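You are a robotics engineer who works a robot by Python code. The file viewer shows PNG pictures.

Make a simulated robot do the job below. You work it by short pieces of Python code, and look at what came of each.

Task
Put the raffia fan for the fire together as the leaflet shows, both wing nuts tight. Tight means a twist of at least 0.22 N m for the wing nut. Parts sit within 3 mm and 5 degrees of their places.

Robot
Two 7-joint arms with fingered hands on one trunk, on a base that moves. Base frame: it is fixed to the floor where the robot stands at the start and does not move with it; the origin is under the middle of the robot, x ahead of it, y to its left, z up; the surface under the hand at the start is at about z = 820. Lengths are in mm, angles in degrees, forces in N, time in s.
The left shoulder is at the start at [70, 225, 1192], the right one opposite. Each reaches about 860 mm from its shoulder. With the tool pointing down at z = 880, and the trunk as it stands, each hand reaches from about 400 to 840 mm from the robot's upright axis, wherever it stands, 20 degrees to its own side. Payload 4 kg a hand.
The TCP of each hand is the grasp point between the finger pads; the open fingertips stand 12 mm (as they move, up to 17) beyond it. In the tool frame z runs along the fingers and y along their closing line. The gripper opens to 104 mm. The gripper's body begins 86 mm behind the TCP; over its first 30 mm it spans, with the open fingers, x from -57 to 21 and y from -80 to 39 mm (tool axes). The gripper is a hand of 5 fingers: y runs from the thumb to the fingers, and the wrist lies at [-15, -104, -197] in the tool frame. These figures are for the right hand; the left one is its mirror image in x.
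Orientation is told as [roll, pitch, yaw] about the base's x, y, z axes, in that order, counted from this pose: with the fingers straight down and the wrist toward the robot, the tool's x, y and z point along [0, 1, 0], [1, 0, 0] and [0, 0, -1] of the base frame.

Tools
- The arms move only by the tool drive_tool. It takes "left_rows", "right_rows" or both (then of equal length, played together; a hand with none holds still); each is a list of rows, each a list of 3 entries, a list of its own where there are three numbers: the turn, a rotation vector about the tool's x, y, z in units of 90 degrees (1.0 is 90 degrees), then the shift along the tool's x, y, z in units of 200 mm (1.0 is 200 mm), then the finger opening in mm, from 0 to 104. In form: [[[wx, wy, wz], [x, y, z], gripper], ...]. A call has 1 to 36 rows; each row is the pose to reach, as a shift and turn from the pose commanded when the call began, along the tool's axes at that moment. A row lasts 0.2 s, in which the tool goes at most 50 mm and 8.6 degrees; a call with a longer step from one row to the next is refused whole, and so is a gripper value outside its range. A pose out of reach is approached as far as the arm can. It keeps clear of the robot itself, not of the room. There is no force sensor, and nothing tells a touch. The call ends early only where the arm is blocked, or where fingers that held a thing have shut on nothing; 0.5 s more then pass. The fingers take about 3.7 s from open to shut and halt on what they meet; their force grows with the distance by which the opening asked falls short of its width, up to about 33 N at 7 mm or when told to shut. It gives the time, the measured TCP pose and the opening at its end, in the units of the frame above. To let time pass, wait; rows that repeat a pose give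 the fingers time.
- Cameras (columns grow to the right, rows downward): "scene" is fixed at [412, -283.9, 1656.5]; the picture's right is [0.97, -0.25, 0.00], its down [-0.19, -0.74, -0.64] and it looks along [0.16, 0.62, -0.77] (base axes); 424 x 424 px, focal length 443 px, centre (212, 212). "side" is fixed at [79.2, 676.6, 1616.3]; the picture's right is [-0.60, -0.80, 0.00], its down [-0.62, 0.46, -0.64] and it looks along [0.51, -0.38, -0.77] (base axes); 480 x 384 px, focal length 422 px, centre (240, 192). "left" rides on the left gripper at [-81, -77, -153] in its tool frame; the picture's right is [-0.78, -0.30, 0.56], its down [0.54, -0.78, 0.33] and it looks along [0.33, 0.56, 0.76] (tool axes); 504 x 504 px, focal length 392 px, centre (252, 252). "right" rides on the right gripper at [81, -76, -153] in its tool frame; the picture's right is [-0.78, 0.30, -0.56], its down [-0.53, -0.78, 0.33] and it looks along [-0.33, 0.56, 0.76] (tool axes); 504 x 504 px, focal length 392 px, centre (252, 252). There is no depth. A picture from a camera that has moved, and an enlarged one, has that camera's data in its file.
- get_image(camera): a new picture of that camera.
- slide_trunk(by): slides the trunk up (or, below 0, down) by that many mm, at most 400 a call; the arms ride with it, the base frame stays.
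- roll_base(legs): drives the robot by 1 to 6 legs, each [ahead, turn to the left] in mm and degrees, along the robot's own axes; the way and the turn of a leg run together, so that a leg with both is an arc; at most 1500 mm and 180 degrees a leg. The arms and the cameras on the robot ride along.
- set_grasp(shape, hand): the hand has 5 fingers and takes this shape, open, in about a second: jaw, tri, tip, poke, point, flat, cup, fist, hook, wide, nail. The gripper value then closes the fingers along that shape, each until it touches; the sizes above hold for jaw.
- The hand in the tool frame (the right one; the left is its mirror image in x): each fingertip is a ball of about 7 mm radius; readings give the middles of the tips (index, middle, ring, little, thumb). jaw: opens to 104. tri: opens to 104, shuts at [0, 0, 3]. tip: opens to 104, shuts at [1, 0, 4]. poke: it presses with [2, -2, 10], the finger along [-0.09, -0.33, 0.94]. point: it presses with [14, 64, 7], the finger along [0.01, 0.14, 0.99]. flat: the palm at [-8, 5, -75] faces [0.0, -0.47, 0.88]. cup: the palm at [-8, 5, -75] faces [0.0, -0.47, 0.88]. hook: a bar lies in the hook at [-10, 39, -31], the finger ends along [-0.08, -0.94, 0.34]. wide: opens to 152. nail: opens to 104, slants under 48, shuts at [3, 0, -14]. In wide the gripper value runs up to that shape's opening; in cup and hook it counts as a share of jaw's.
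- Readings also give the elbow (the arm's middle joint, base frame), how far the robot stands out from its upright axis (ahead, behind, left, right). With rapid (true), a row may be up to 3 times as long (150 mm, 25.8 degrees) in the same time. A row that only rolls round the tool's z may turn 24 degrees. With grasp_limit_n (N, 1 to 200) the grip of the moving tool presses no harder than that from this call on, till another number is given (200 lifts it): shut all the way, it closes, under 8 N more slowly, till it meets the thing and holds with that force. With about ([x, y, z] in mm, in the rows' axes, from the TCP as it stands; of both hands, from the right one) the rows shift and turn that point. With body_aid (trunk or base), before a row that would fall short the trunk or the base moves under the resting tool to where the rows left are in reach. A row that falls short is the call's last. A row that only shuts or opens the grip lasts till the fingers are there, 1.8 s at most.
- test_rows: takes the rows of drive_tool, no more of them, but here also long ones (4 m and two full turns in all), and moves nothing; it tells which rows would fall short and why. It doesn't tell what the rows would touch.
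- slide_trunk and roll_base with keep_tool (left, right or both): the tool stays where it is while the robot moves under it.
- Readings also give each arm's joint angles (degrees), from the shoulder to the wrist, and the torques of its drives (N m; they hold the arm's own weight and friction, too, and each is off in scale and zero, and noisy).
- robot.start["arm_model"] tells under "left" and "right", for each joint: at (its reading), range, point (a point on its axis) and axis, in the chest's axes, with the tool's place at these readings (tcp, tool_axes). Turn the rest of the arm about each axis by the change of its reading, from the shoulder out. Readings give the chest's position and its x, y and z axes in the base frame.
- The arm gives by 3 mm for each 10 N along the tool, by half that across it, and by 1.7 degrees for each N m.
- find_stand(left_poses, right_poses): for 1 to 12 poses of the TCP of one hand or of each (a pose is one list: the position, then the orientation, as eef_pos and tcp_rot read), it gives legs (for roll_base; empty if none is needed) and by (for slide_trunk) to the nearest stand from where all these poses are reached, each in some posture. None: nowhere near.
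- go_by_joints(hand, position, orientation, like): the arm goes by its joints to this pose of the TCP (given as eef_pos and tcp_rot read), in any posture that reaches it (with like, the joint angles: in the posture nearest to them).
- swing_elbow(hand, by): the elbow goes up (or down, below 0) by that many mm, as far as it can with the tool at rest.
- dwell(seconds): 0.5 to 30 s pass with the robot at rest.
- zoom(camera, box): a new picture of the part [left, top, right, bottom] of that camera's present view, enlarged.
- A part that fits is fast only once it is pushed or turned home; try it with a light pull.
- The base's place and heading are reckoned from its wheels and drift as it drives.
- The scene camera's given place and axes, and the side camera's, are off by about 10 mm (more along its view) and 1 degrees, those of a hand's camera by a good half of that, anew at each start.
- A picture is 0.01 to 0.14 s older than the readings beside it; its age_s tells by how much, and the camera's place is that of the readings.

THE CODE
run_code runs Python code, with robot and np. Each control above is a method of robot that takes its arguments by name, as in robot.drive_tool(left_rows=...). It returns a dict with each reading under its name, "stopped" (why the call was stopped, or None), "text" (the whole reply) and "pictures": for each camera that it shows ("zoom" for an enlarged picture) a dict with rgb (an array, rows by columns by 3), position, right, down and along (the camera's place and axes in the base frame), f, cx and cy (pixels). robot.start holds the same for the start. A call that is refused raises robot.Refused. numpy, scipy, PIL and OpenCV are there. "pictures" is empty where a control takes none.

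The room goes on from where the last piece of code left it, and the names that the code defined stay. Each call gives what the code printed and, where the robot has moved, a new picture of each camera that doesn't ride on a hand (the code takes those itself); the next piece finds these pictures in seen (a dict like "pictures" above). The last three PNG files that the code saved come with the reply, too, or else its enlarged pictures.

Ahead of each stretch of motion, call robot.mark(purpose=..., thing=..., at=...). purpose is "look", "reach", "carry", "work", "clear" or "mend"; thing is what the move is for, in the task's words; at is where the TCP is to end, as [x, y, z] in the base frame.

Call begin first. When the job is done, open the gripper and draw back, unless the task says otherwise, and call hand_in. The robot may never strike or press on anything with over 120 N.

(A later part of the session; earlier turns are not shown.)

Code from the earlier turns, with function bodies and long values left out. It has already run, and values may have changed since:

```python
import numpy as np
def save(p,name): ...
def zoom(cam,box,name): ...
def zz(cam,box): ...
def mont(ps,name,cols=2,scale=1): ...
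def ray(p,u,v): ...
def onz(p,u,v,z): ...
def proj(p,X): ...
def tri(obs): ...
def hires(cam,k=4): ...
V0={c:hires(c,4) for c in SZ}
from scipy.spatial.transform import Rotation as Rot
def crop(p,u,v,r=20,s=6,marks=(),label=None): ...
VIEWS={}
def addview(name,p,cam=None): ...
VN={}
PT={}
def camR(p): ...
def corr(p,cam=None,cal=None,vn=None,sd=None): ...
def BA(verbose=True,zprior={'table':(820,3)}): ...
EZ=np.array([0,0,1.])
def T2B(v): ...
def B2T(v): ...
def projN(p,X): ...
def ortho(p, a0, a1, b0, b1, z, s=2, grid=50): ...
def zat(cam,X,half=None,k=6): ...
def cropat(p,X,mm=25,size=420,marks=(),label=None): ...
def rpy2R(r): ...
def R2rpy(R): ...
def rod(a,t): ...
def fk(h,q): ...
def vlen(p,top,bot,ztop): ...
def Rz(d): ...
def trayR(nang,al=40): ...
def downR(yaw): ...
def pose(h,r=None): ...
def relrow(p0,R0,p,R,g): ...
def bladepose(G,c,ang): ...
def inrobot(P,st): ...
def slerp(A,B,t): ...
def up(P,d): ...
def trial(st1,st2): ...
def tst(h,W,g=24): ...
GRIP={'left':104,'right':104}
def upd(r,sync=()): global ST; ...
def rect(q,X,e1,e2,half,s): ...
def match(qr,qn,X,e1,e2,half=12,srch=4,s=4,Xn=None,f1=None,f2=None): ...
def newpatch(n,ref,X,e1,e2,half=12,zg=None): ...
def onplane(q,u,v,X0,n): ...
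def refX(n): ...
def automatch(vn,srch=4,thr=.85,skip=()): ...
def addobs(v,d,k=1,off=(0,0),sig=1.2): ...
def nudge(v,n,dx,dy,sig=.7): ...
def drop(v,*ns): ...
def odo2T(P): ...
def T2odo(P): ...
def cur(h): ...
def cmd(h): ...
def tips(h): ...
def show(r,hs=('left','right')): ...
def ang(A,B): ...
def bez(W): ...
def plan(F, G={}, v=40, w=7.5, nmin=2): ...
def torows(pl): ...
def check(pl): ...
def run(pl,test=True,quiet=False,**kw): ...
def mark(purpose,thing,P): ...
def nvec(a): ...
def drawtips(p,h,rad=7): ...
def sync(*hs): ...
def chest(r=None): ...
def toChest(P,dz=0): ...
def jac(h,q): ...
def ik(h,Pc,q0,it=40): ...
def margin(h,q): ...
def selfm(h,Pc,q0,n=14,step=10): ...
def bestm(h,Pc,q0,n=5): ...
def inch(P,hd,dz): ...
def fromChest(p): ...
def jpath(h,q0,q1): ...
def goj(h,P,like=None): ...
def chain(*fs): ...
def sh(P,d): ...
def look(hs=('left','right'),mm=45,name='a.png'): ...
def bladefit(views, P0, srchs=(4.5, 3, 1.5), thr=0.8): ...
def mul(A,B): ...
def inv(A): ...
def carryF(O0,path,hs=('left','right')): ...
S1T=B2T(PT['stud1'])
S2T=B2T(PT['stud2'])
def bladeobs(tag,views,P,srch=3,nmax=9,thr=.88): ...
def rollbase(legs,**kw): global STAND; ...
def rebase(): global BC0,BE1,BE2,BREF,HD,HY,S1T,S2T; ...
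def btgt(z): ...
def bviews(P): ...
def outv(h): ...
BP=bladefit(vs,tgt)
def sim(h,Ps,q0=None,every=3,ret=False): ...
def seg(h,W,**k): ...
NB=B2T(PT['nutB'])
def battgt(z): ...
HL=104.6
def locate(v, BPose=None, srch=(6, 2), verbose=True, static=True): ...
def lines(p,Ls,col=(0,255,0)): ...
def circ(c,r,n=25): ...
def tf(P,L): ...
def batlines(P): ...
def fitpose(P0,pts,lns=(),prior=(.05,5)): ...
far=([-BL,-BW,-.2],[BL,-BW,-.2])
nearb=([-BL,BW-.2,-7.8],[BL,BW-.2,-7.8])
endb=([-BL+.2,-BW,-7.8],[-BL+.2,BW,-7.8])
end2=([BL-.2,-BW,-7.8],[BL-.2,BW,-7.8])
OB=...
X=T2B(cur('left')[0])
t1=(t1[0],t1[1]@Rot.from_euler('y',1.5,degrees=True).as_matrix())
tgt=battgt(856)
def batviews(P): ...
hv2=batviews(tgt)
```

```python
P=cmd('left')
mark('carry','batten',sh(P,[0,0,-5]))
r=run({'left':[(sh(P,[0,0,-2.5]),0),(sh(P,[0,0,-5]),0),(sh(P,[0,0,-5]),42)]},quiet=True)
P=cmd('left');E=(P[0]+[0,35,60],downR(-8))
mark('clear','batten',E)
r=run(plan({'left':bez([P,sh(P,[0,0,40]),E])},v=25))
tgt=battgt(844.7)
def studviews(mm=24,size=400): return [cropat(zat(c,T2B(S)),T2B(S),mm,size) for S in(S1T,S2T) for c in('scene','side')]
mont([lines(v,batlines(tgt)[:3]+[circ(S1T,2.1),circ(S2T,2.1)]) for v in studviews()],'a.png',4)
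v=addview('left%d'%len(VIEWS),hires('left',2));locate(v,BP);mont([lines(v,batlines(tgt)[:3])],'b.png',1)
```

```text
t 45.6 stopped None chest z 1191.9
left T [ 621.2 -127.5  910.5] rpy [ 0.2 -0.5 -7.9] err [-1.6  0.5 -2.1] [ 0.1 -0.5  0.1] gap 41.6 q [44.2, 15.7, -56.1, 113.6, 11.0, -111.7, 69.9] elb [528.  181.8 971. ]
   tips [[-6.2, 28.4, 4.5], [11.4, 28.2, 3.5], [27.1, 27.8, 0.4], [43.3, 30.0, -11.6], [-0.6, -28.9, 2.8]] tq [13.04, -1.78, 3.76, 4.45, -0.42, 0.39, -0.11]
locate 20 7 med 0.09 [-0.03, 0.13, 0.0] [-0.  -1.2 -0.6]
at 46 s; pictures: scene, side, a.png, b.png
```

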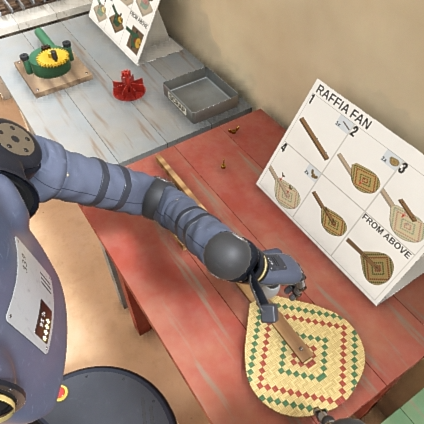

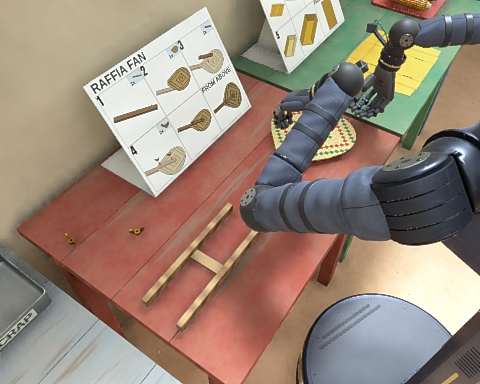

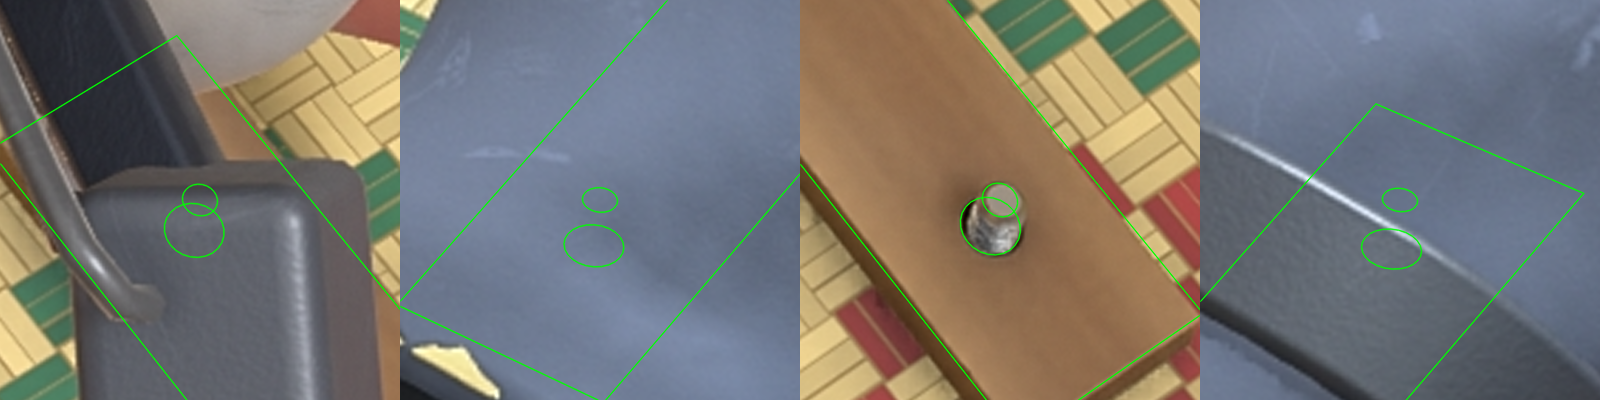

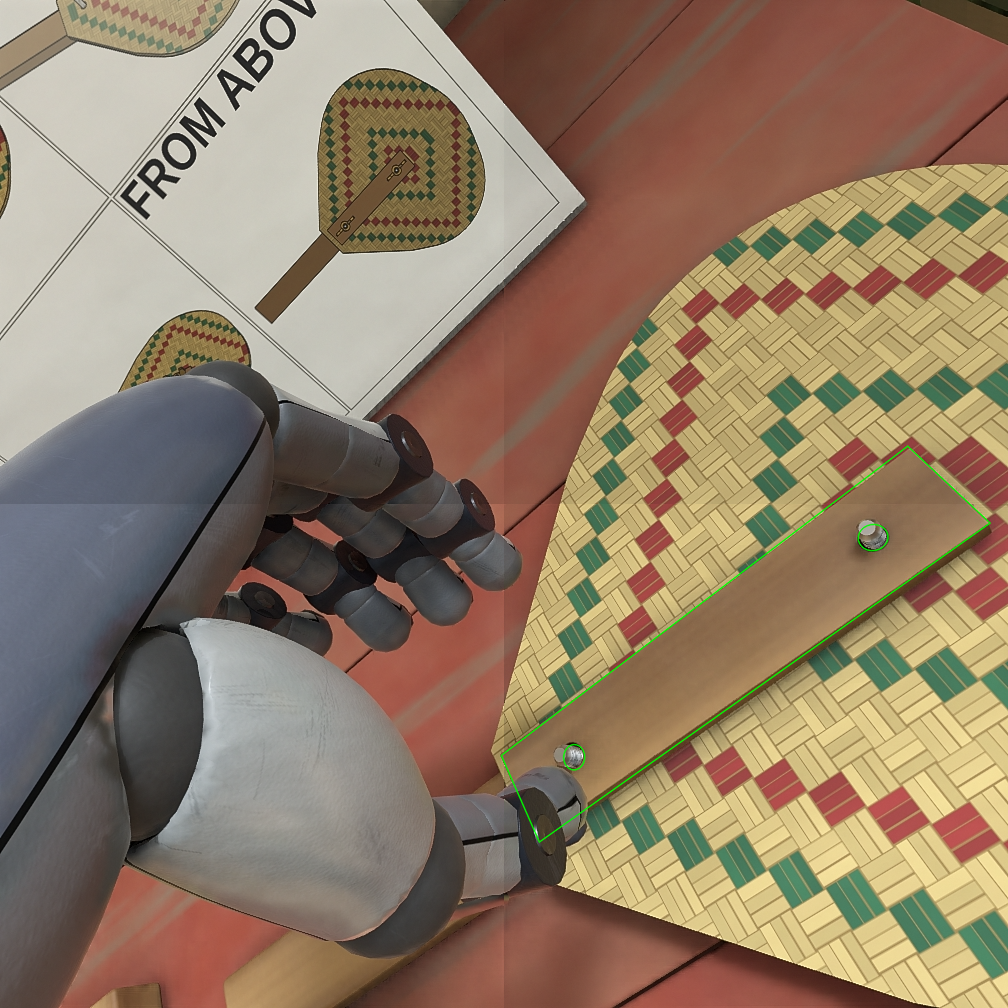

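```python
NBY=50.2+.05;NAY=-6.4
GN=(NB+13*nvec(NBY)+[0,0,9],downR(NBY-90))
mark('reach','wing nut',GN)
r=upd(robot.set_grasp(shape='tip',hand='left'));GRIP['left']=r['left_finger_gap'];show(r,('left',))
# nut's outline, from the scene picture, in the plane of its wings
X=PT['nutA'];q=corr(zat('scene',X));im=rect(q,X,T2B(nvec(NAY)),-EZ,22,14).astype('uint8')
q=corr(zat('side',PT['nutB']));im2=rect(q,PT['nutB'],T2B(nvec(NBY)),-EZ,22,14).astype('uint8')
for I in(im,im2):
    for k in range(-20,21,5): I[(k+22)*14,::3]=(0,255,255);I[::3,(k+22)*14]=(0,255,255)
mont([im,im2],'a.png',2)
```

```text
t 46.5 stopped None chest z 1191.9
left T [ 621.2 -127.8  910.3] rpy [ 0.2 -0.5 -7.8] err [-1.6  0.2 -2.3] [ 0.1 -0.5  0.2] gap 98.1 q [44.3, 15.6, -56.2, 113.5, 11.0, -111.8, 70.0] elb [529.9 180.  968.2]
   tips [[0.0, 58.9, 2.2], [9.2, -2.8, -45.1], [25.2, -7.2, -52.0], [36.8, -8.6, -57.0], [0.5, -58.2, 2.6]] tq [13.61, -1.88, 3.99, 4.17, -0.45, 0.44, -0.13]
at 47 s; pictures: scene, side, a.png
```

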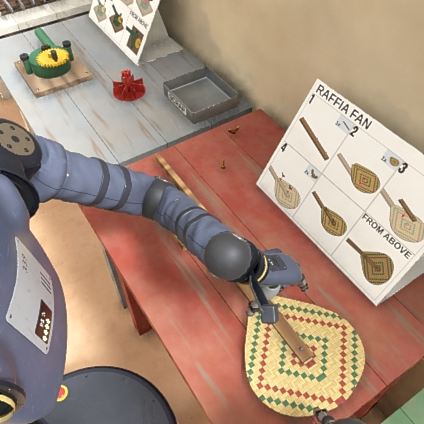

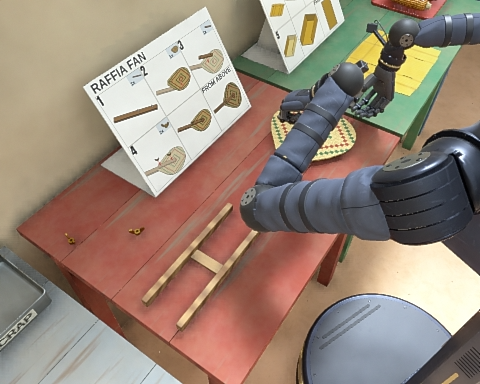

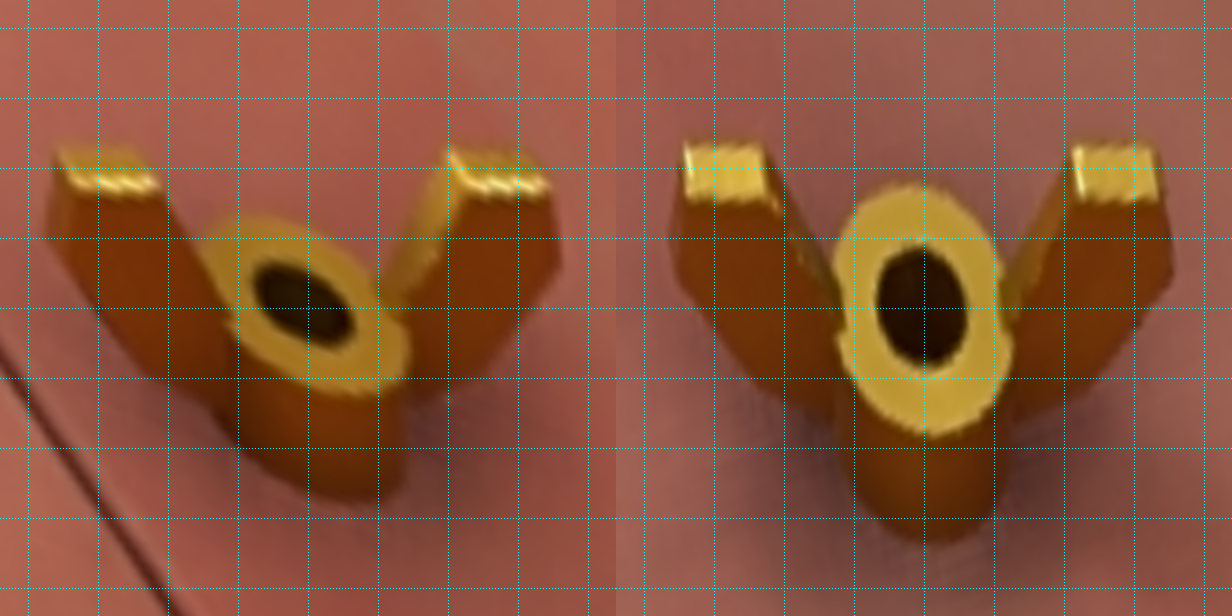

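```python
GN=(NB+13*nvec(NBY)+[0,0,7.8],downR(NBY-90));c0=cmd('left');E=sh(GN,[0,0,22])
pl=plan({'left':bez([c0,(np.array([690,130,930.]),slerp(c0,E,.5)[1]),sh(E,[0,0,60]),E])},{'left':20},v=36)
q=sim('left',[P for P,g in pl['left']],every=4)
for S in(S1T,S2T):
  for y0 in(30,60):
    A=(S+13*nvec(y0+90)+[0,0,20],downR(y0));print('yaw',y0)
    q1=sim('left',seg('left',[E,sh(E,[-30,-20,60]),sh(A,[0,60,50]),A]),q,0)
    sim('left',[(S+13*nvec(y+90)+[0,0,16],downR(y)) for y in range(y0,y0-241,-10)],q1,6)
mark('reach','wing nut',GN)
r=run(pl);look(('left',),40);print(tips('left')[[0,4]])
```

```text
3 [  38.   36.  -46.  125.   23. -101.   60.] m 14 min 4 el [525. 298. 984.] e 0.000
   7 [ 25.  64. -30. 125.  44. -74.  44.] m 19 min 4 el [ 473.  438. 1060.] e 0.000
   11 [ 12.  85. -24. 107.  76. -44.  10.] m 37 min 4 el [ 434.  493. 1160.] e 0.000
   15 [ 11.  79. -24.  86.  96. -42. -26.] m 58 min 4 el [ 437.  486. 1129.] e 0.000
yaw 30
   13 [  39.    9.  -56.  105.   -0. -129.   96.] m -14 min -14 el [503. 152. 945.] e 0.000
   5 [ 41.  28. -59. 118.  17. -96.  64.] m 19 min -13 el [529. 254. 972.] e 0.000
   11 [ 50.  40. -62. 107.  62. -61.  -1.] m 37 min -13 el [ 557.  303. 1030.] e 0.000
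   17 [ 61.  27. -66.  80.  98. -83. -73.] m 32 min -13 el [ 587.  222. 1052.] e 0.000
   23 [  70.   10.  -76.   61.   98. -111. -124.] m 4 min -13 el [ 590.  120. 1082.] e 0.000
   24 [  70.    9.  -79.   61.   96. -114. -132.] m 1 min -13 el [ 588.  109. 1086.] e 0.000
yaw 60
   15 [  40.   -0.  -50.   92.   -4. -140.  117.] m -25 min -27 el [488.  99. 948.] e 0.000
   5 [  41.   18.  -61.  112.    8. -117.   87.] m -2 min -25 el [523. 197. 959.] e 0.000
   11 [ 46.  38. -62. 116.  36. -72.  39.] m 28 min -25 el [ 547.  298. 1012.] e 0.000
   17 [ 58.  36. -67.  94.  88. -65. -41.] m 50 min -25 el [ 577.  276. 1052.] e 0.000
   23 [  67.   18.  -72.   68.  102.  -98. -100.] m 17 min -25 el [ 595.  166. 1072.] e 0.000
   24 [  68.   15.  -74.   65.  102. -102. -108.] m 13 min -25 el [ 594.  149. 1077.] e 0.000
yaw 30
   15 [  46.   -7.  -58.   83.   -3. -123.   98.] m -8 min -11 el [490.  57. 972.] e 0.000
   5 [ 47.  11. -63. 100.  13. -96.  65.] m 19 min -8 el [532. 150. 974.] e 0.000
   11 [ 55.  22. -64.  92.  56. -64.   2.] m 45 min -8 el [ 570.  200. 1019.] e 0.000
   17 [ 65.   8. -66.  59.  94. -83. -75.] m 31 min -8 el [ 579.  114. 1060.] e 0.000
   23 [  76.  -19.  -77.   13.   92. -111. -143.] m 4 min -8 el [ 516.  -31. 1122.] e 0.006
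   24 [  77.  -25.  -81.    5.   89. -114. -156.] m -2 min -8 el [ 495.  -53. 1129.] e 0.031
yaw 60
   15 [  48.  -17.  -49.   65.   -6. -132.  120.] m -17 min -22 el [468.   5. 992.] e 0.000
   5 [  46.    1.  -62.   92.    4. -114.   87.] m 1 min -16 el [511.  96. 971.] e 0.000
   11 [ 51.  20. -64. 101.  31. -76.  39.] m 39 min -16 el [555. 191. 998.] e 0.000
   17 [ 61.  18. -66.  78.  82. -67. -39.] m 41 min -16 el [ 582.  172. 1042.] e 0.000
   23 [  71.   -4.  -71.   37.   97.  -99. -107.] m 16 min -16 el [ 562.   43. 1092.] e 0.000
   24 [  73.   -9.  -73.   29.   97. -104. -119.] m 11 min -16 el [ 550.   17. 1103.] e 0.000
t 50.7 stopped None chest z 1192.2
left T [790.7 314.5 860.5] rpy [  0.3   0.  -39.6] err [-4.   1.4  2.3] [ 0.2 -0.2  0.2] gap 17.2 q [11.2, 81.4, -25.7, 87.1, 97.1, -40.4, -25.3] elb [ 435.2  487.8 1139.5]
   tips [[0.1, 17.1, 4.0], [8.6, -4.4, -47.2], [24.9, -7.1, -56.3], [35.7, -8.6, -62.1], [0.2, -18.4, 2.9]] tq [6.99, 16.44, 5.87, 1.66, 0.36, 0.91, -0.13]
[[803.9 303.7 856.5]
 [776.6 326.4 857.6]]
at 51 s; pictures: scene, side, a.png
```

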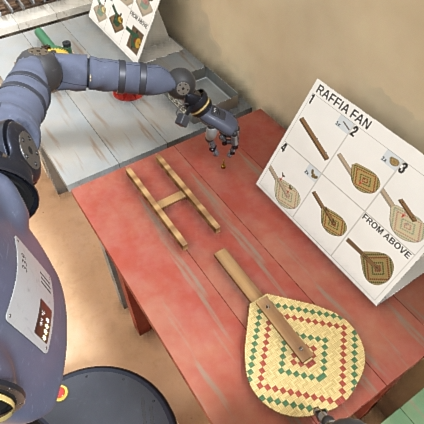

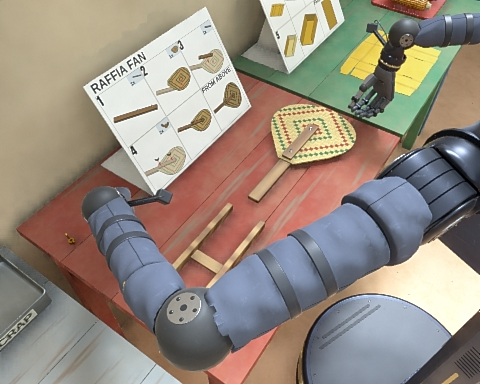

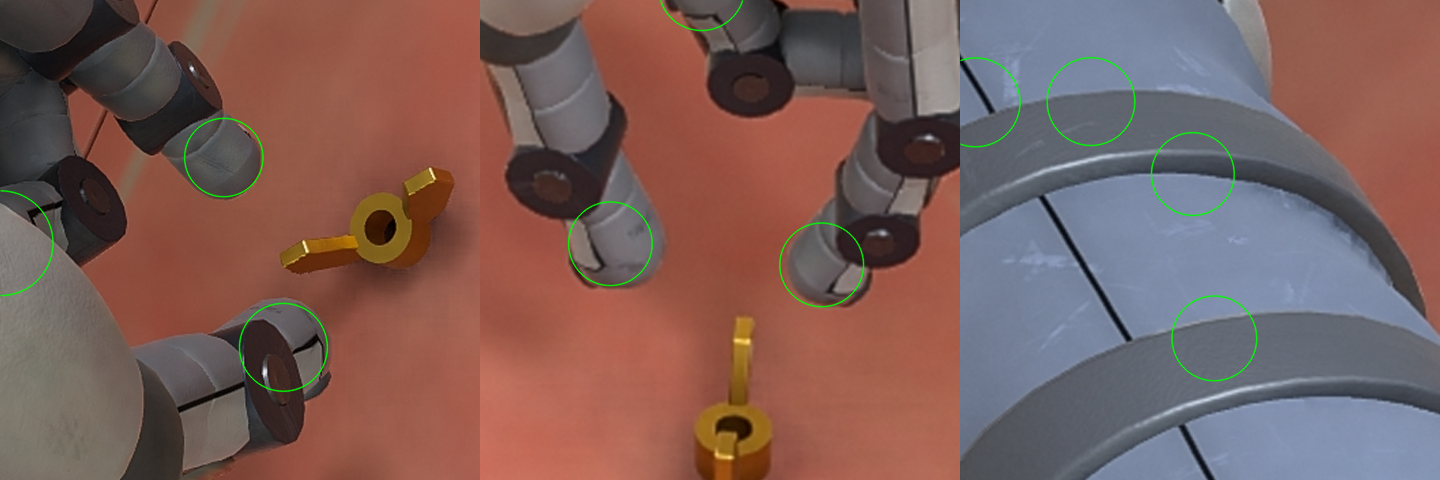

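```python
def nutlines(P):
    w=np.array([(6,0),(11,10),(17,10),(18,4),(11,-3.5),(6,-6)],float);L=[circ([0,0,0],6.3),circ([0,0,0],3.15),circ([0,0,-8.7],6.3)]
    for s in(1,-1): L.append([[s*11,1.35,10],[s*17,1.35,10],[s*17,-1.35,10],[s*11,-1.35,10],[s*11,1.35,10]])
    return [tf(P,l) for l in L]
NP=(NB,Rz(NBY));X=T2B(NB+[0,0,3])
nv=[cropat(zat('left',X,k=5),X,24,600),cropat(zat('scene',X),X,24,600)]
mont([lines(v,nutlines(NP)) for v in nv],'a.png',2)
BP=bladefit(bviews(BP),BP);mont([lines(v,batlines(battgt(844.7))[:3]+[circ(S1T,2.1),circ(S2T,2.1)]) for v in studviews()],'b.png',4)
```

```text
blade n [47, 46] med 0.04 C [ 620.6 -210.3  836.6] N [ 620.6 -105.3  836.6] rpy [ -0.1  -0.  -90. ]
at 51 s; pictures: a.png, b.png
```

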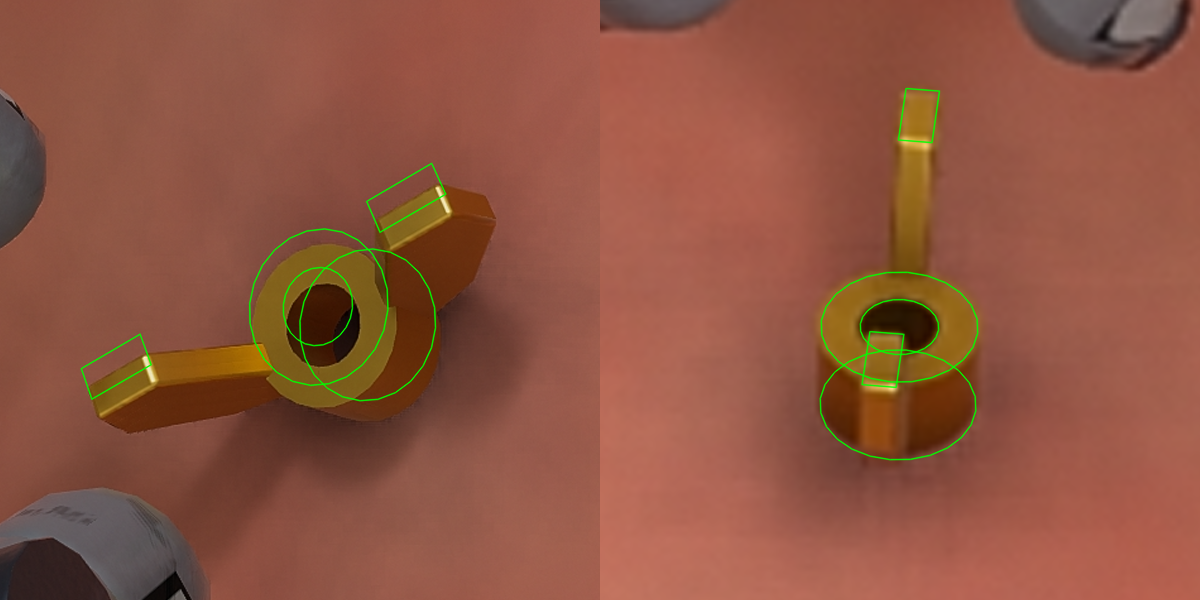

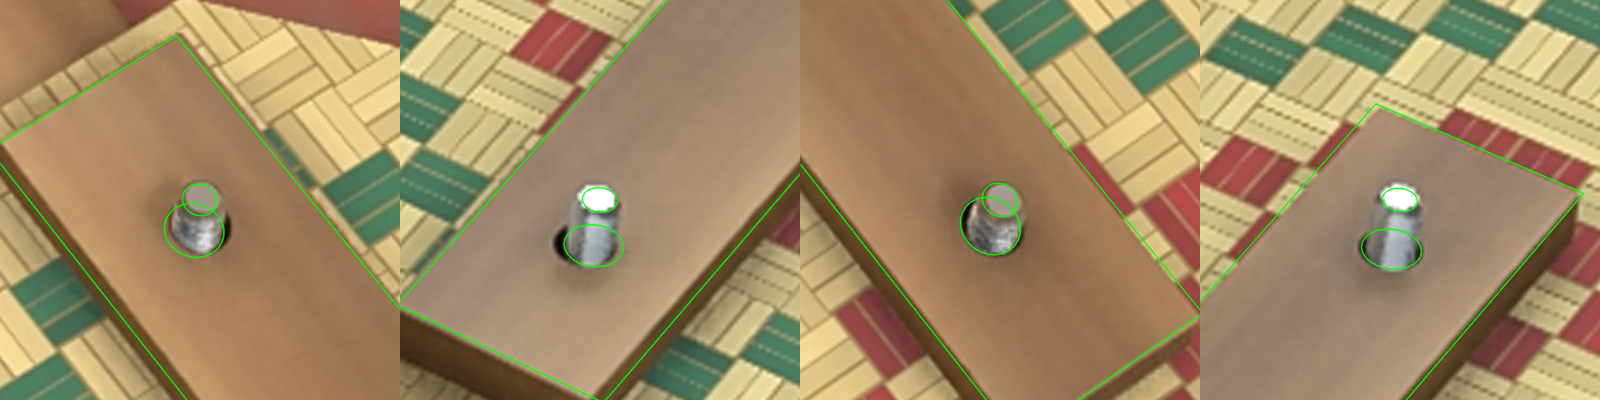

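```python
off=NB-B2T(onz(corr(nv[0]),323,325,NB[2]));print(off)
def aim(h,P,off=(0,0,0)):
    # command that brings the measured pose (plus a seen offset) to P
    c,m=cmd(h),cur(h);return (P[0]-np.array(off)+c[0]-m[0],c[1]@m[1].T@P[1])
G=aim('left',GN,off*.8);c0=cmd('left')
pl=plan({'left':bez([c0,sh(G,[0,0,14]),G])},v=9)
r=run(pl);look(('left',),30);print(tips('left')[[0,4]],GN[0])
```

```text
[ 1.1 -1.2  0. ]
t 52.0 stopped None chest z 1192.2
left T [794.7 314.7 834.6] rpy [ -0.   -0.1 -39.5] err [-3.1  2.   0.6] [ 0.2 -0.3  0.4] gap 17.2 q [11.6, 77.6, -26.2, 83.8, 96.0, -40.3, -27.8] elb [ 435.5  484.4 1117.4]
   tips [[0.1, 17.1, 4.0], [8.6, -4.4, -47.2], [24.9, -7.1, -56.3], [35.7, -8.6, -62.1], [0.2, -18.4, 2.9]] tq [7.19, 15.14, 6.18, 1.54, 0.54, 0.88, -0.15]
[[808.  303.9 830.6]
 [780.7 326.5 831.7]] [794.7 313.2 836.2]
at 52 s; pictures: scene, side, a.png
```

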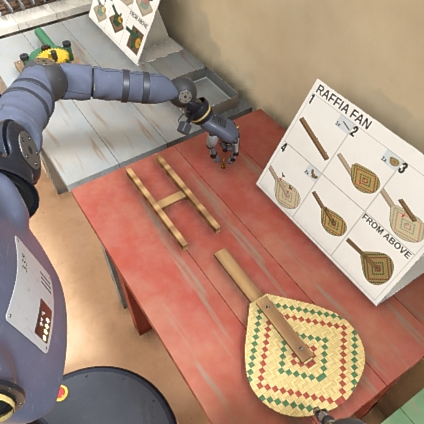

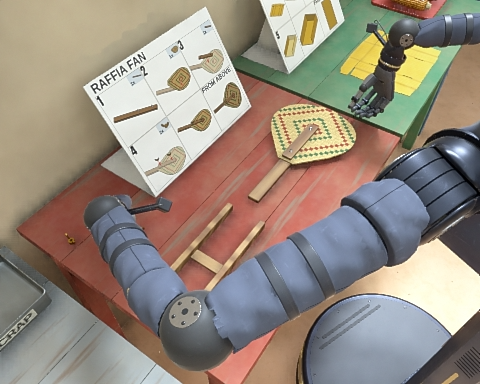

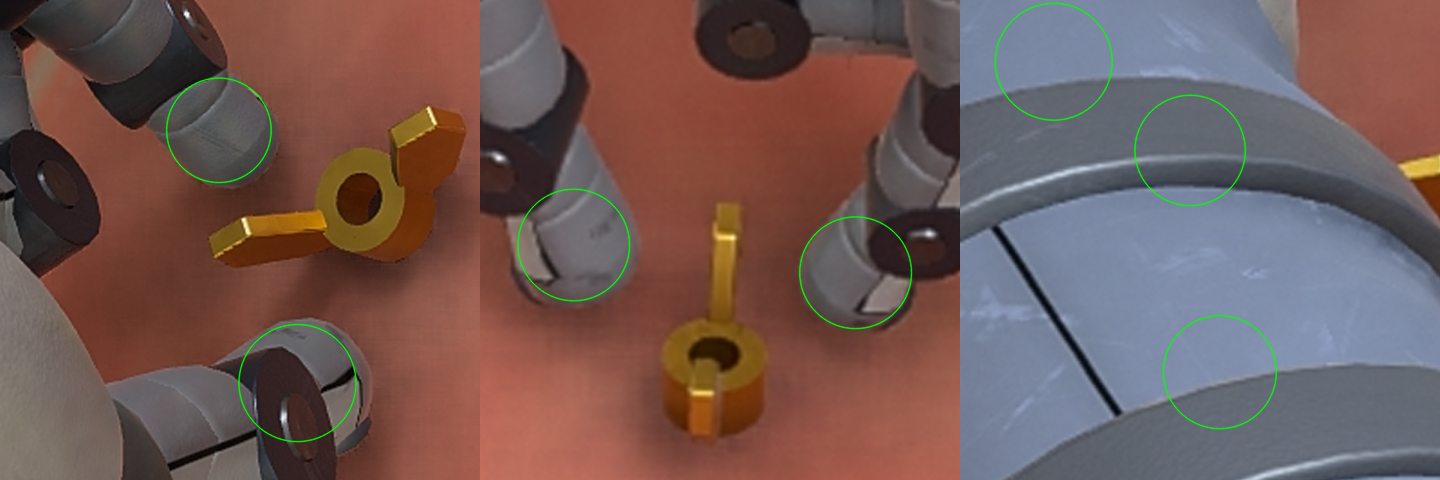

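```python
P=sh(cmd('left'),[0,0,1])
r=run({'left':[(P,20),(P,0)]},test=False,grasp_limit_n=10)
X=T2B(NB+[0,0,3]+4*nvec(NBY));nv=[cropat(zat('left',X,k=4),X,28,600),cropat(zat('scene',X),X,28,600)]
mont([lines(v,nutlines(NP)) for v in nv],'a.png',2)
```

```text
t 53.3 stopped None chest z 1192.2
left T [794.2 314.5 835.8] rpy [ -0.   -0.1 -39.5] err [-3.7  1.8  0.8] [ 0.2 -0.3  0.4] gap 0.0 q [11.6, 77.6, -26.2, 83.8, 96.0, -40.4, -27.8] elb [ 435.5  484.4 1117.4]
   tips [[-2.0, 4.2, 3.8], [9.2, -3.5, -47.6], [25.1, -7.0, -57.4], [35.7, -7.8, -62.5], [-0.4, -8.2, 2.6]] tq [7.32, 15.56, 6.12, 1.3, 0.41, 0.78, -0.12]
at 53 s; pictures: scene, side, a.png
```

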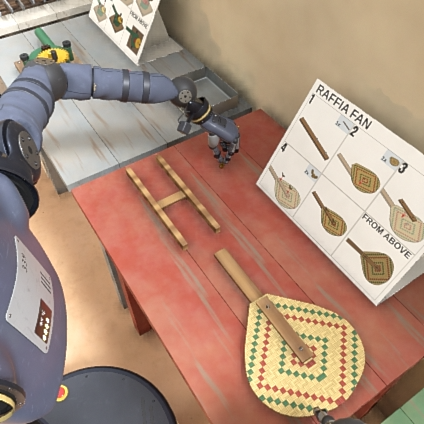

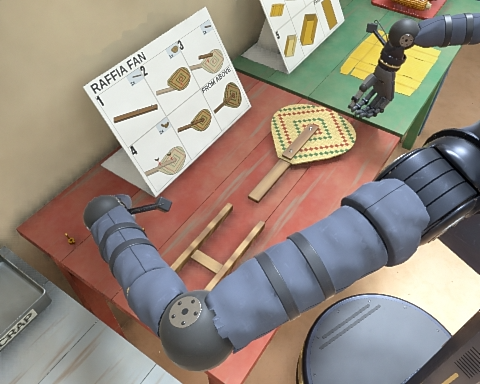

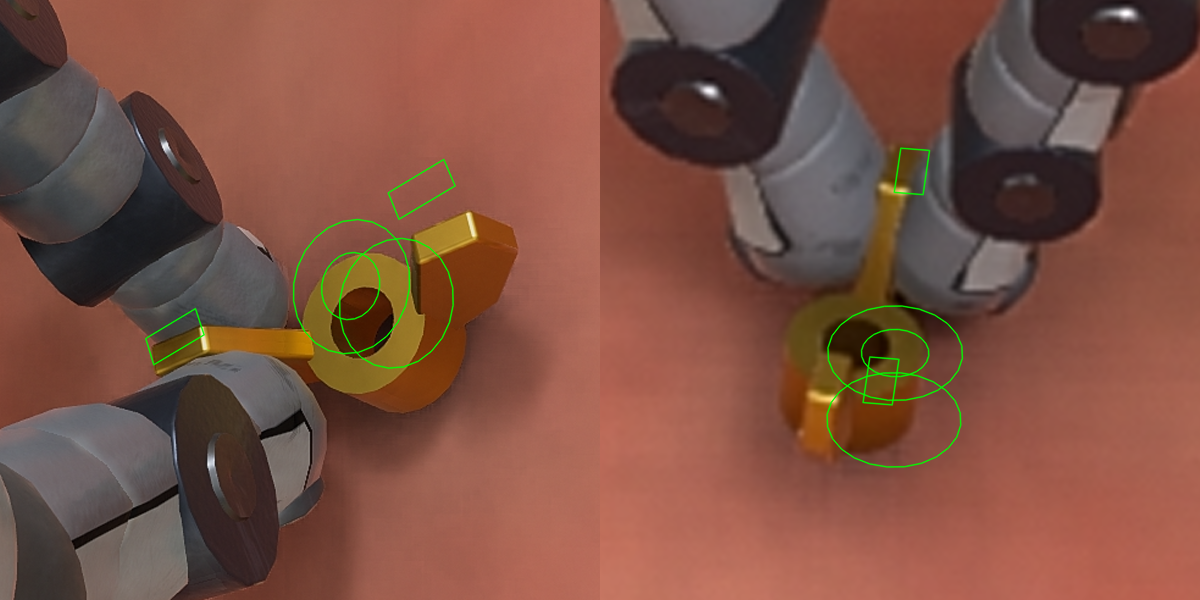

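```python
nv[0]['name']='tmp';VN['tmp']=np.concatenate([[0,0,0],T2B(off)])
HUB,WF,WH=[0,0,0],[-14,0,10],[11.2,0,9.9]
NP=fitpose(NP,[(nv[0],HUB,(362,322)),(nv[0],WF,(447,237)),(nv[0],WH,(204,340)),(nv[1],HUB,(255,342)),(nv[1],WF,(230,375)),(nv[1],WH,(293,189))],prior=(.5,10))
def eul(R): return Rot.from_matrix(R).as_euler('xyz',degrees=True)
print(NP[0],eul(NP[1]))
GNUT=mul(inv(sh(cur('left'),off)),NP);print(GNUT[0],GNUT[1].round(2).tolist())
mont([lines(v,nutlines(NP)) for v in nv],'a.png',2)
def nuthand(S,nyaw,zb,G=None): return mul((np.array([S[0],S[1],zb+8.7]),Rz(nyaw)),inv(GNUT if G is None else G))
c0=cur('left')
for S in(S1T,S2T):
    A=nuthand(S,90,860);print(R2rpy(A[1]))
    q1=sim('left',seg('left',[c0,sh(c0,[0,0,70]),(np.array([690,130,930.]),slerp(c0,A,.4)[1]),sh(A,[0,10,50]),A]),None,0)
    sim('left',[nuthand(S,y,851) for y in range(90,-111,-10)],q1,3)
```

```text
res [0.36, 0.2, 0.12, 0.09, 0.13, -0.05, 0.27, 0.03, 0.15, -0.14, 0.05, -0.39]
[783.  304.4 830.7] [ 4.2 -1.3 43.1]
[-14.8  -3.8   5.1] [[0.99, 0.13, -0.03], [0.13, -0.99, 0.07], [-0.02, -0.08, -1.0]]
[-1.8 -4.1  7.5]
   13 [  36.   18.  -57.  115.   -1. -114.   81.] m 1 min -0 el [505. 203. 942.] e 0.000
   2 [ 36.  26. -58. 119.   7. -98.  70.] m 17 min 2 el [512. 250. 955.] e 0.000
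   5 [ 40.  37. -58. 118.  27. -73.  45.] m 26 min 2 el [527. 302. 988.] e 0.000
   8 [ 47.  42. -62. 109.  57. -56.   9.] m 35 min 2 el [ 548.  317. 1025.] e 0.000
   11 [ 55.  38. -65.  95.  87. -60. -36.] m 49 min 2 el [ 569.  289. 1042.] e 0.000
   14 [ 60.  29. -66.  79. 101. -78. -69.] m 37 min 2 el [ 585.  233. 1049.] e 0.000
   17 [ 65.  18. -70.  65. 105. -97. -95.] m 18 min 2 el [ 592.  167. 1064.] e 0.000
   20 [  69.    9.  -77.   56.  101. -111. -120.] m 4 min 2 el [ 588.  112. 1080.] e 0.000
[-1.8 -4.1  7.5]
   15 [  43.    2.  -61.   96.   -3. -112.   83.] m 3 min 1 el [503. 105. 958.] e 0.000
   2 [ 43.  10. -62. 101.   4. -98.  71.] m 17 min 4 el [518. 147. 960.] e 0.000
   5 [ 46.  19. -62. 103.  22. -76.  47.] m 39 min 4 el [542. 197. 980.] e 0.000
   8 [ 53.  24. -65.  96.  51. -59.  12.] m 47 min 4 el [ 565.  214. 1012.] e 0.000
   11 [ 59.  21. -67.  80.  82. -60. -33.] m 44 min 4 el [ 580.  188. 1036.] e 0.000
   14 [ 64.  10. -66.  60.  98. -78. -70.] m 33 min 4 el [ 581.  126. 1055.] e 0.000
   17 [  71.   -4.  -70.   33.  101.  -97. -104.] m 18 min 4 el [ 561.   41. 1089.] e 0.000
   20 [  76.  -21.  -77.    8.   95. -112. -138.] m 2 min 2 el [ 512.  -36. 1123.] e 0.059
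at 53 s; pictures: a.png
```

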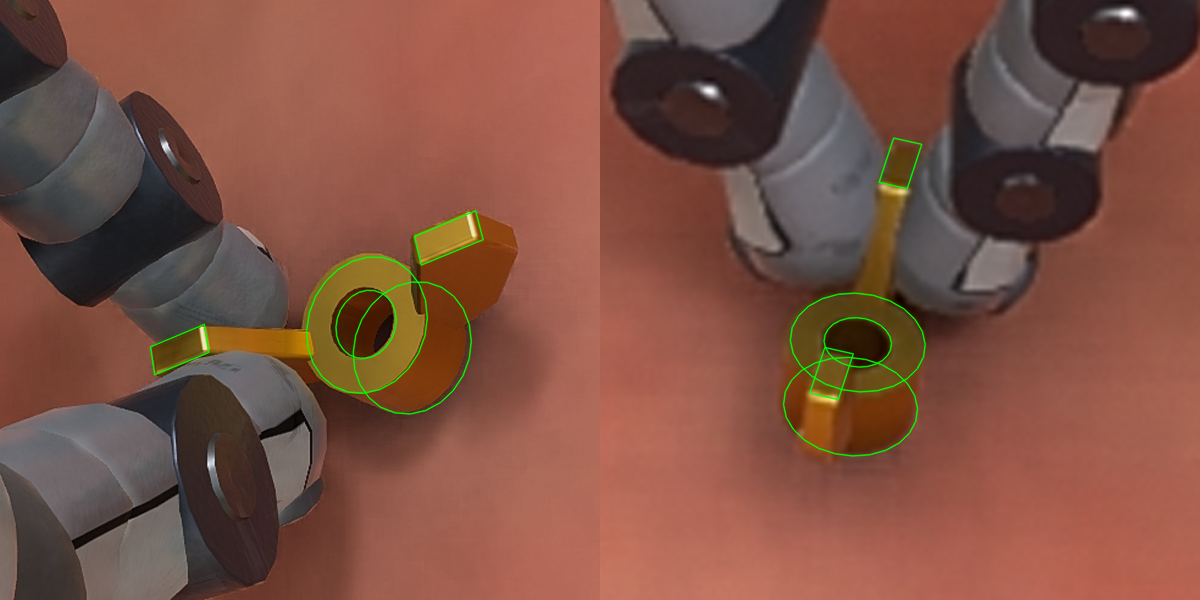

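```python
def segd(p0,p1,q0,q1):
    t=np.linspace(0,1,40)[:,None];Q=q0+(q1-q0)*t;d=p1-p0;u=np.clip((Q-p0)@d/(d@d),0,1)[:,None];return np.linalg.norm(Q-p0-u*d,axis=1).min()
def caps(h,P,q,g=3):
    m=np.array([-1 if h=='left' else 1,1,1.]);f=lambda v:tf(P,np.array(v)*m);ps=fk(h,q)[2];w=fromChest(ps[5]);e=fromChest(ps[3]);s=fromChest(ps[1])
    return dict(cam=(f([86,-86,-165]),f([86,-86,-166]),25),br=(f([86,-86,-165]),f([10,-85,-170]),12),wr=(w,f([-15,-62,-140]),48),back=(f([-15,-62,-140]),f([-15,5,-85]),33),th=(f([0,-45,-85]),f([0,-28,-45]),15),th2=(f([0,-28,-45]),f([0,-7-g/2,3]),8),ix=(f([8,15,-75]),f([3,28,-38]),10),ix2=(f([3,28,-38]),f([0,7+g/2,4]),8),fing=(f([-10,15,-45]),f([-40,12,-55]),20),fa=(w,e,50),ua=(e,s,58))
def vis(X,C):
    out={}
    for c in('scene','side'):
        o=B2T(corr(V0[c])['position']);d={k:segd(X,o,a,b)-r for k,(a,b,r) in C.items()};k=min(d,key=d.get);out[c]=(k,round(d[k]))
    return out
for nm,S in(('s1',S1T),('s2',S2T)):
    q=np.array([40,10,-60,105,0,-112,82.])
    for y in range(90,29,-10):
        P=nuthand(S,y,855);q,_=ik('left',toChest(P),q);print(nm,y,vis(S+[0,0,10],caps('left',P,q)))
rv=addview('right%d'%len(VIEWS),hires('right',2));print(proj(corr(rv),T2B(S2T+[0,0,10])),proj(corr(rv),T2B(S1T+[0,0,10])));mont([rv],'a.png',1,.7)
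```

```text
s1 90 {'scene': ('cam', -5), 'side': ('th2', -2)}
s1 80 {'scene': ('cam', 3), 'side': ('fa', -10)}
s1 70 {'scene': ('th2', 8), 'side': ('fa', -20)}
s1 60 {'scene': ('th2', 8), 'side': ('fa', -32)}
s1 50 {'scene': ('th2', 8), 'side': ('fa', -46)}
s1 40 {'scene': ('th2', 8), 'side': ('fa', -37)}
s1 30 {'scene': ('th2', 8), 'side': ('fa', -20)}
s2 90 {'scene': ('th2', 8), 'side': ('th2', -2)}
s2 80 {'scene': ('cam', 8), 'side': ('fa', -9)}
s2 70 {'scene': ('th2', 8), 'side': ('fa', -19)}
s2 60 {'scene': ('th2', 8), 'side': ('fa', -32)}
s2 50 {'scene': ('th2', 8), 'side': ('fa', -46)}
s2 40 {'scene': ('th2', 8), 'side': ('fa', -38)}
s2 30 {'scene': ('th2', 8), 'side': ('fa', -21)}
[ 165.6 1012.5] [ 149.7 1246.6]
at 53 s; pictures: a.png
```

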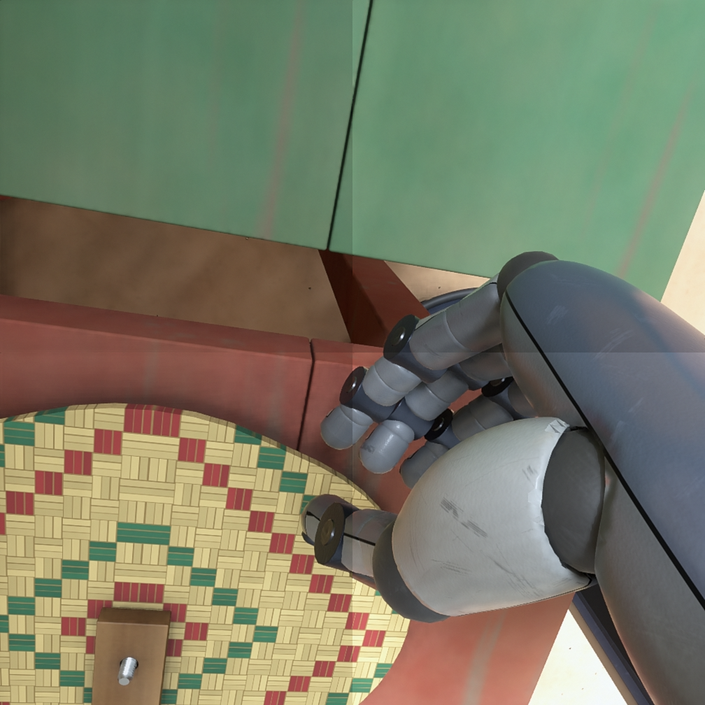

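```python
A=nuthand(S2T,88,858);A=sh(A,[1,0,1.5]);c0=cmd('left')
pl=plan({'left':bez([c0,sh(c0,[0,0,70]),(np.array([690,150,925.]),slerp(c0,A,.4)[1]),sh(A,[0,15,45]),A])},v=36)
mark('carry','wing nut',nuthand(S2T,88,851))
r=run(pl)
def nutviews(P,h='left',mm=26,loc=True):
    X=T2B(P[0]+[0,0,0]);v=addview(h+'%d'%len(VIEWS),hires(h,2));T=locate(v,BP) if loc else None
    z=zat(h,X,k=4);z['name']=v['name']
    return [cropat(z,X,mm,500),cropat(zat('scene',X),X,mm,500),cropat(zat('side',X),X,mm,500)],T
NP=mul(cur('left'),GNUT);nv,TP=nutviews(NP);print(NP[0],eul(NP[1]))
mont([lines(v,nutlines(NP)+[circ(S2T,2.1)]) for v in nv]+nv,'a.png',3)
```

```text
t 57.4 stopped None chest z 1192.1
left T [ 623.9 -191.6  870.7] rpy [-1.5 -4.4  5.5] err [ 0.   2.3 -2.4] [ 0.4 -0.2  0.1] gap 0.0 q [42.5, 2.4, -60.5, 96.2, -3.9, -110.4, 80.8] elb [496.1 112.7 953.7]
   tips [[-1.6, 3.3, 3.6], [9.3, -1.8, -59.8], [25.4, -4.0, -65.3], [37.4, -5.1, -70.2], [-0.4, -8.2, 2.6]] tq [13.01, -4.65, 3.07, 4.84, -0.57, 0.4, -0.09]
locate 24 10 med 0.02 [0.05, 0.09, 0.04] [-0.1 -0.2 -0.7]
[ 621.9 -206.7  865.7] [-0.2 -0.4 88.1]
at 57 s; pictures: scene, side, a.png
```

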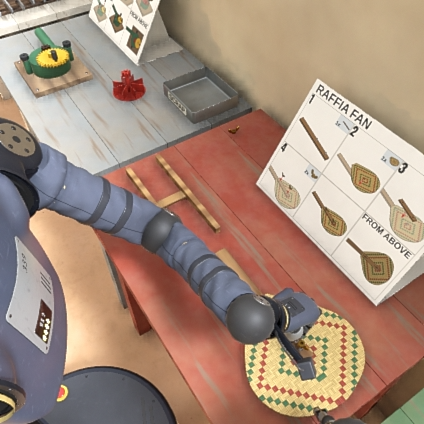

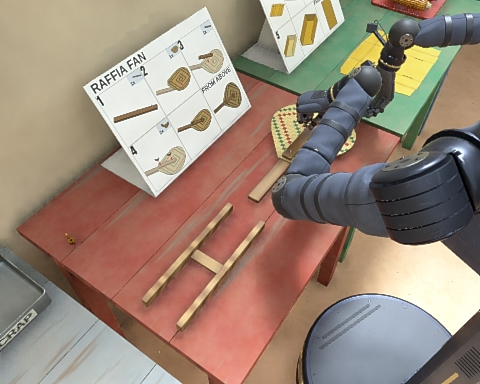

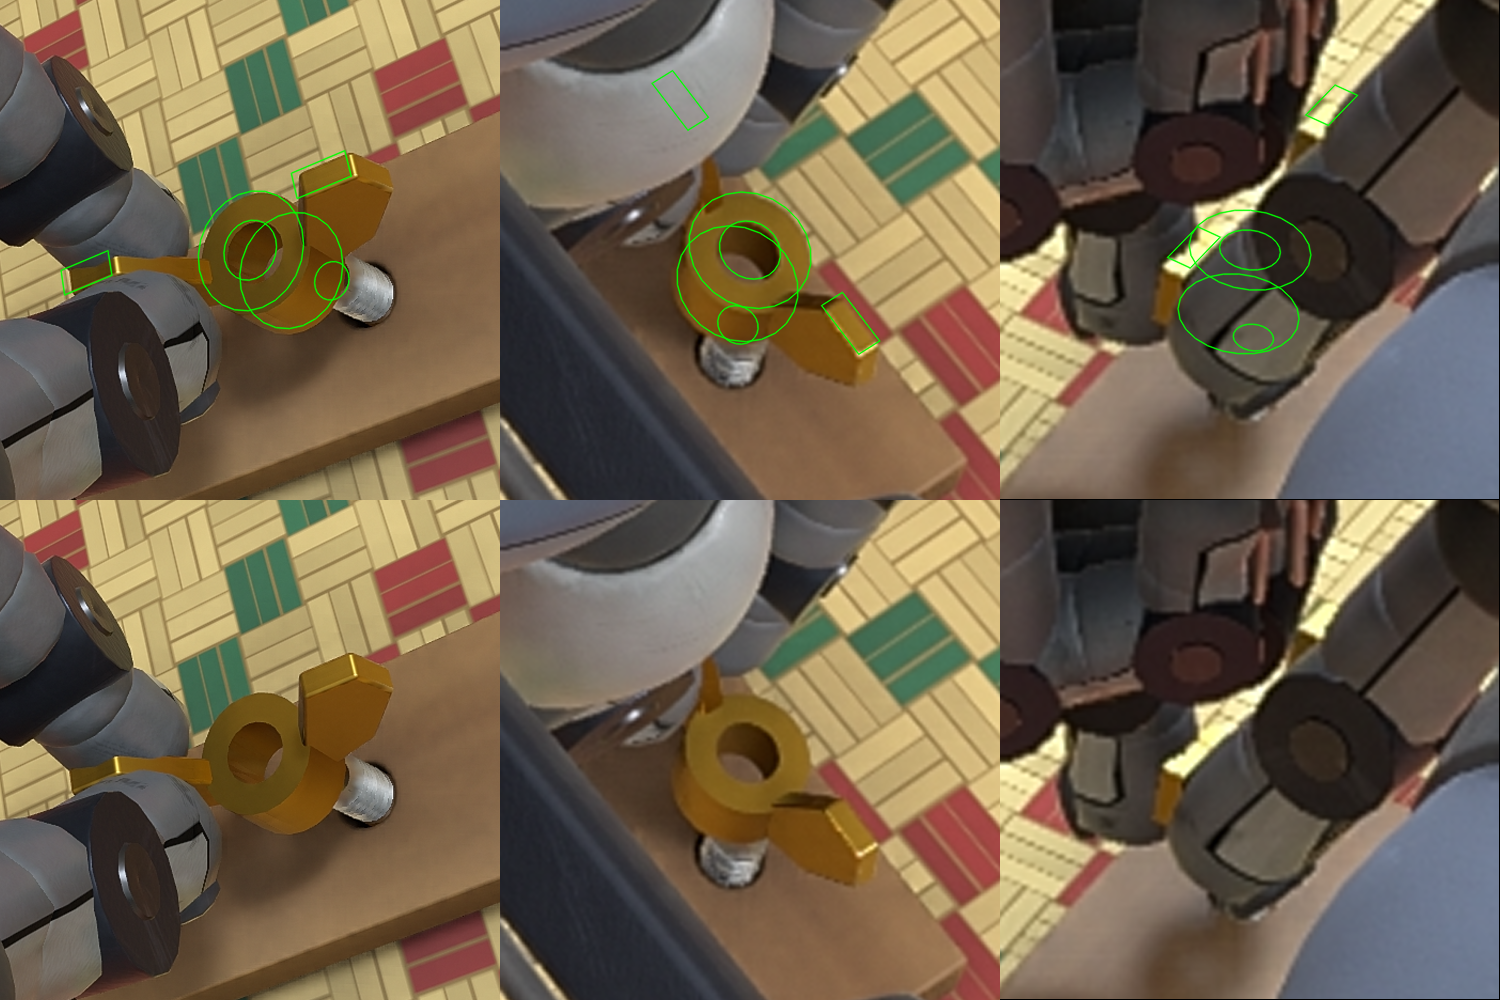

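```python
HB=[0,0,-8.7];WO=[16.8,0,9.9]
NP=fitpose(NP,[(nv[0],HUB,(255,253)),(nv[0],WF,(329,173)),(nv[0],WH,(116,265)),(nv[0],HB,(291,275)),(nv[1],HUB,(247,251.5)),(nv[1],WF,(351,327)),(nv[1],HB,(233,285)),(nv[2],WO,(172,272))],prior=(.5,10))
print(NP[0],eul(NP[1]),tf(NP,HB),S2T)
def nutT(S,yaw,zb): return (np.array([S[0],S[1],zb+8.7]),Rz(yaw))
tgt=nutT(S2T,88,853.8)
r=run(plan(carryF(NP,bez([NP,tgt]),('left',)),v=4,w=3))
NP=tgt;nv,TP=nutviews(NP)
mont([lines(v,nutlines(NP)+[circ(S2T,2.1)]) for v in nv]+nv,'a.png',3)
```

```text
res [-0.05, -0.05, -0.03, 0.16, -0.06, -0.14, 0.2, -0.05, 0.04, 0.02, 0.1, -0.02, -0.14, -0.11, 0.12, 0.07]
[ 622.4 -206.2  863.7] [ 1.1 -2.1 88.8] [ 622.2 -205.9  855. ] [ 620.8 -209.1  852.5]
t 58.5 stopped None chest z 1192.1
left T [ 622.1 -194.6  870.2] rpy [-3.5 -5.4  5.1] err [-0.2  1.9 -1.3] [ 0.6 -0.4  0.3] gap 0.0 q [41.5, 3.1, -60.8, 97.5, -4.9, -108.6, 82.0] elb [495.3 115.5 948.9]
   tips [[-1.3, 5.1, 3.9], [9.3, -1.8, -59.8], [25.4, -4.0, -65.3], [37.4, -5.1, -70.2], [-0.5, -7.8, 3.1]] tq [13.64, -5.37, 2.91, 5.06, -0.48, 0.26, -0.09]
locate 26 9 med 0.02 [0.0, 0.13, -0.04] [ 1.  -0.3  0.1]
at 58 s; pictures: scene, side, a.png
```

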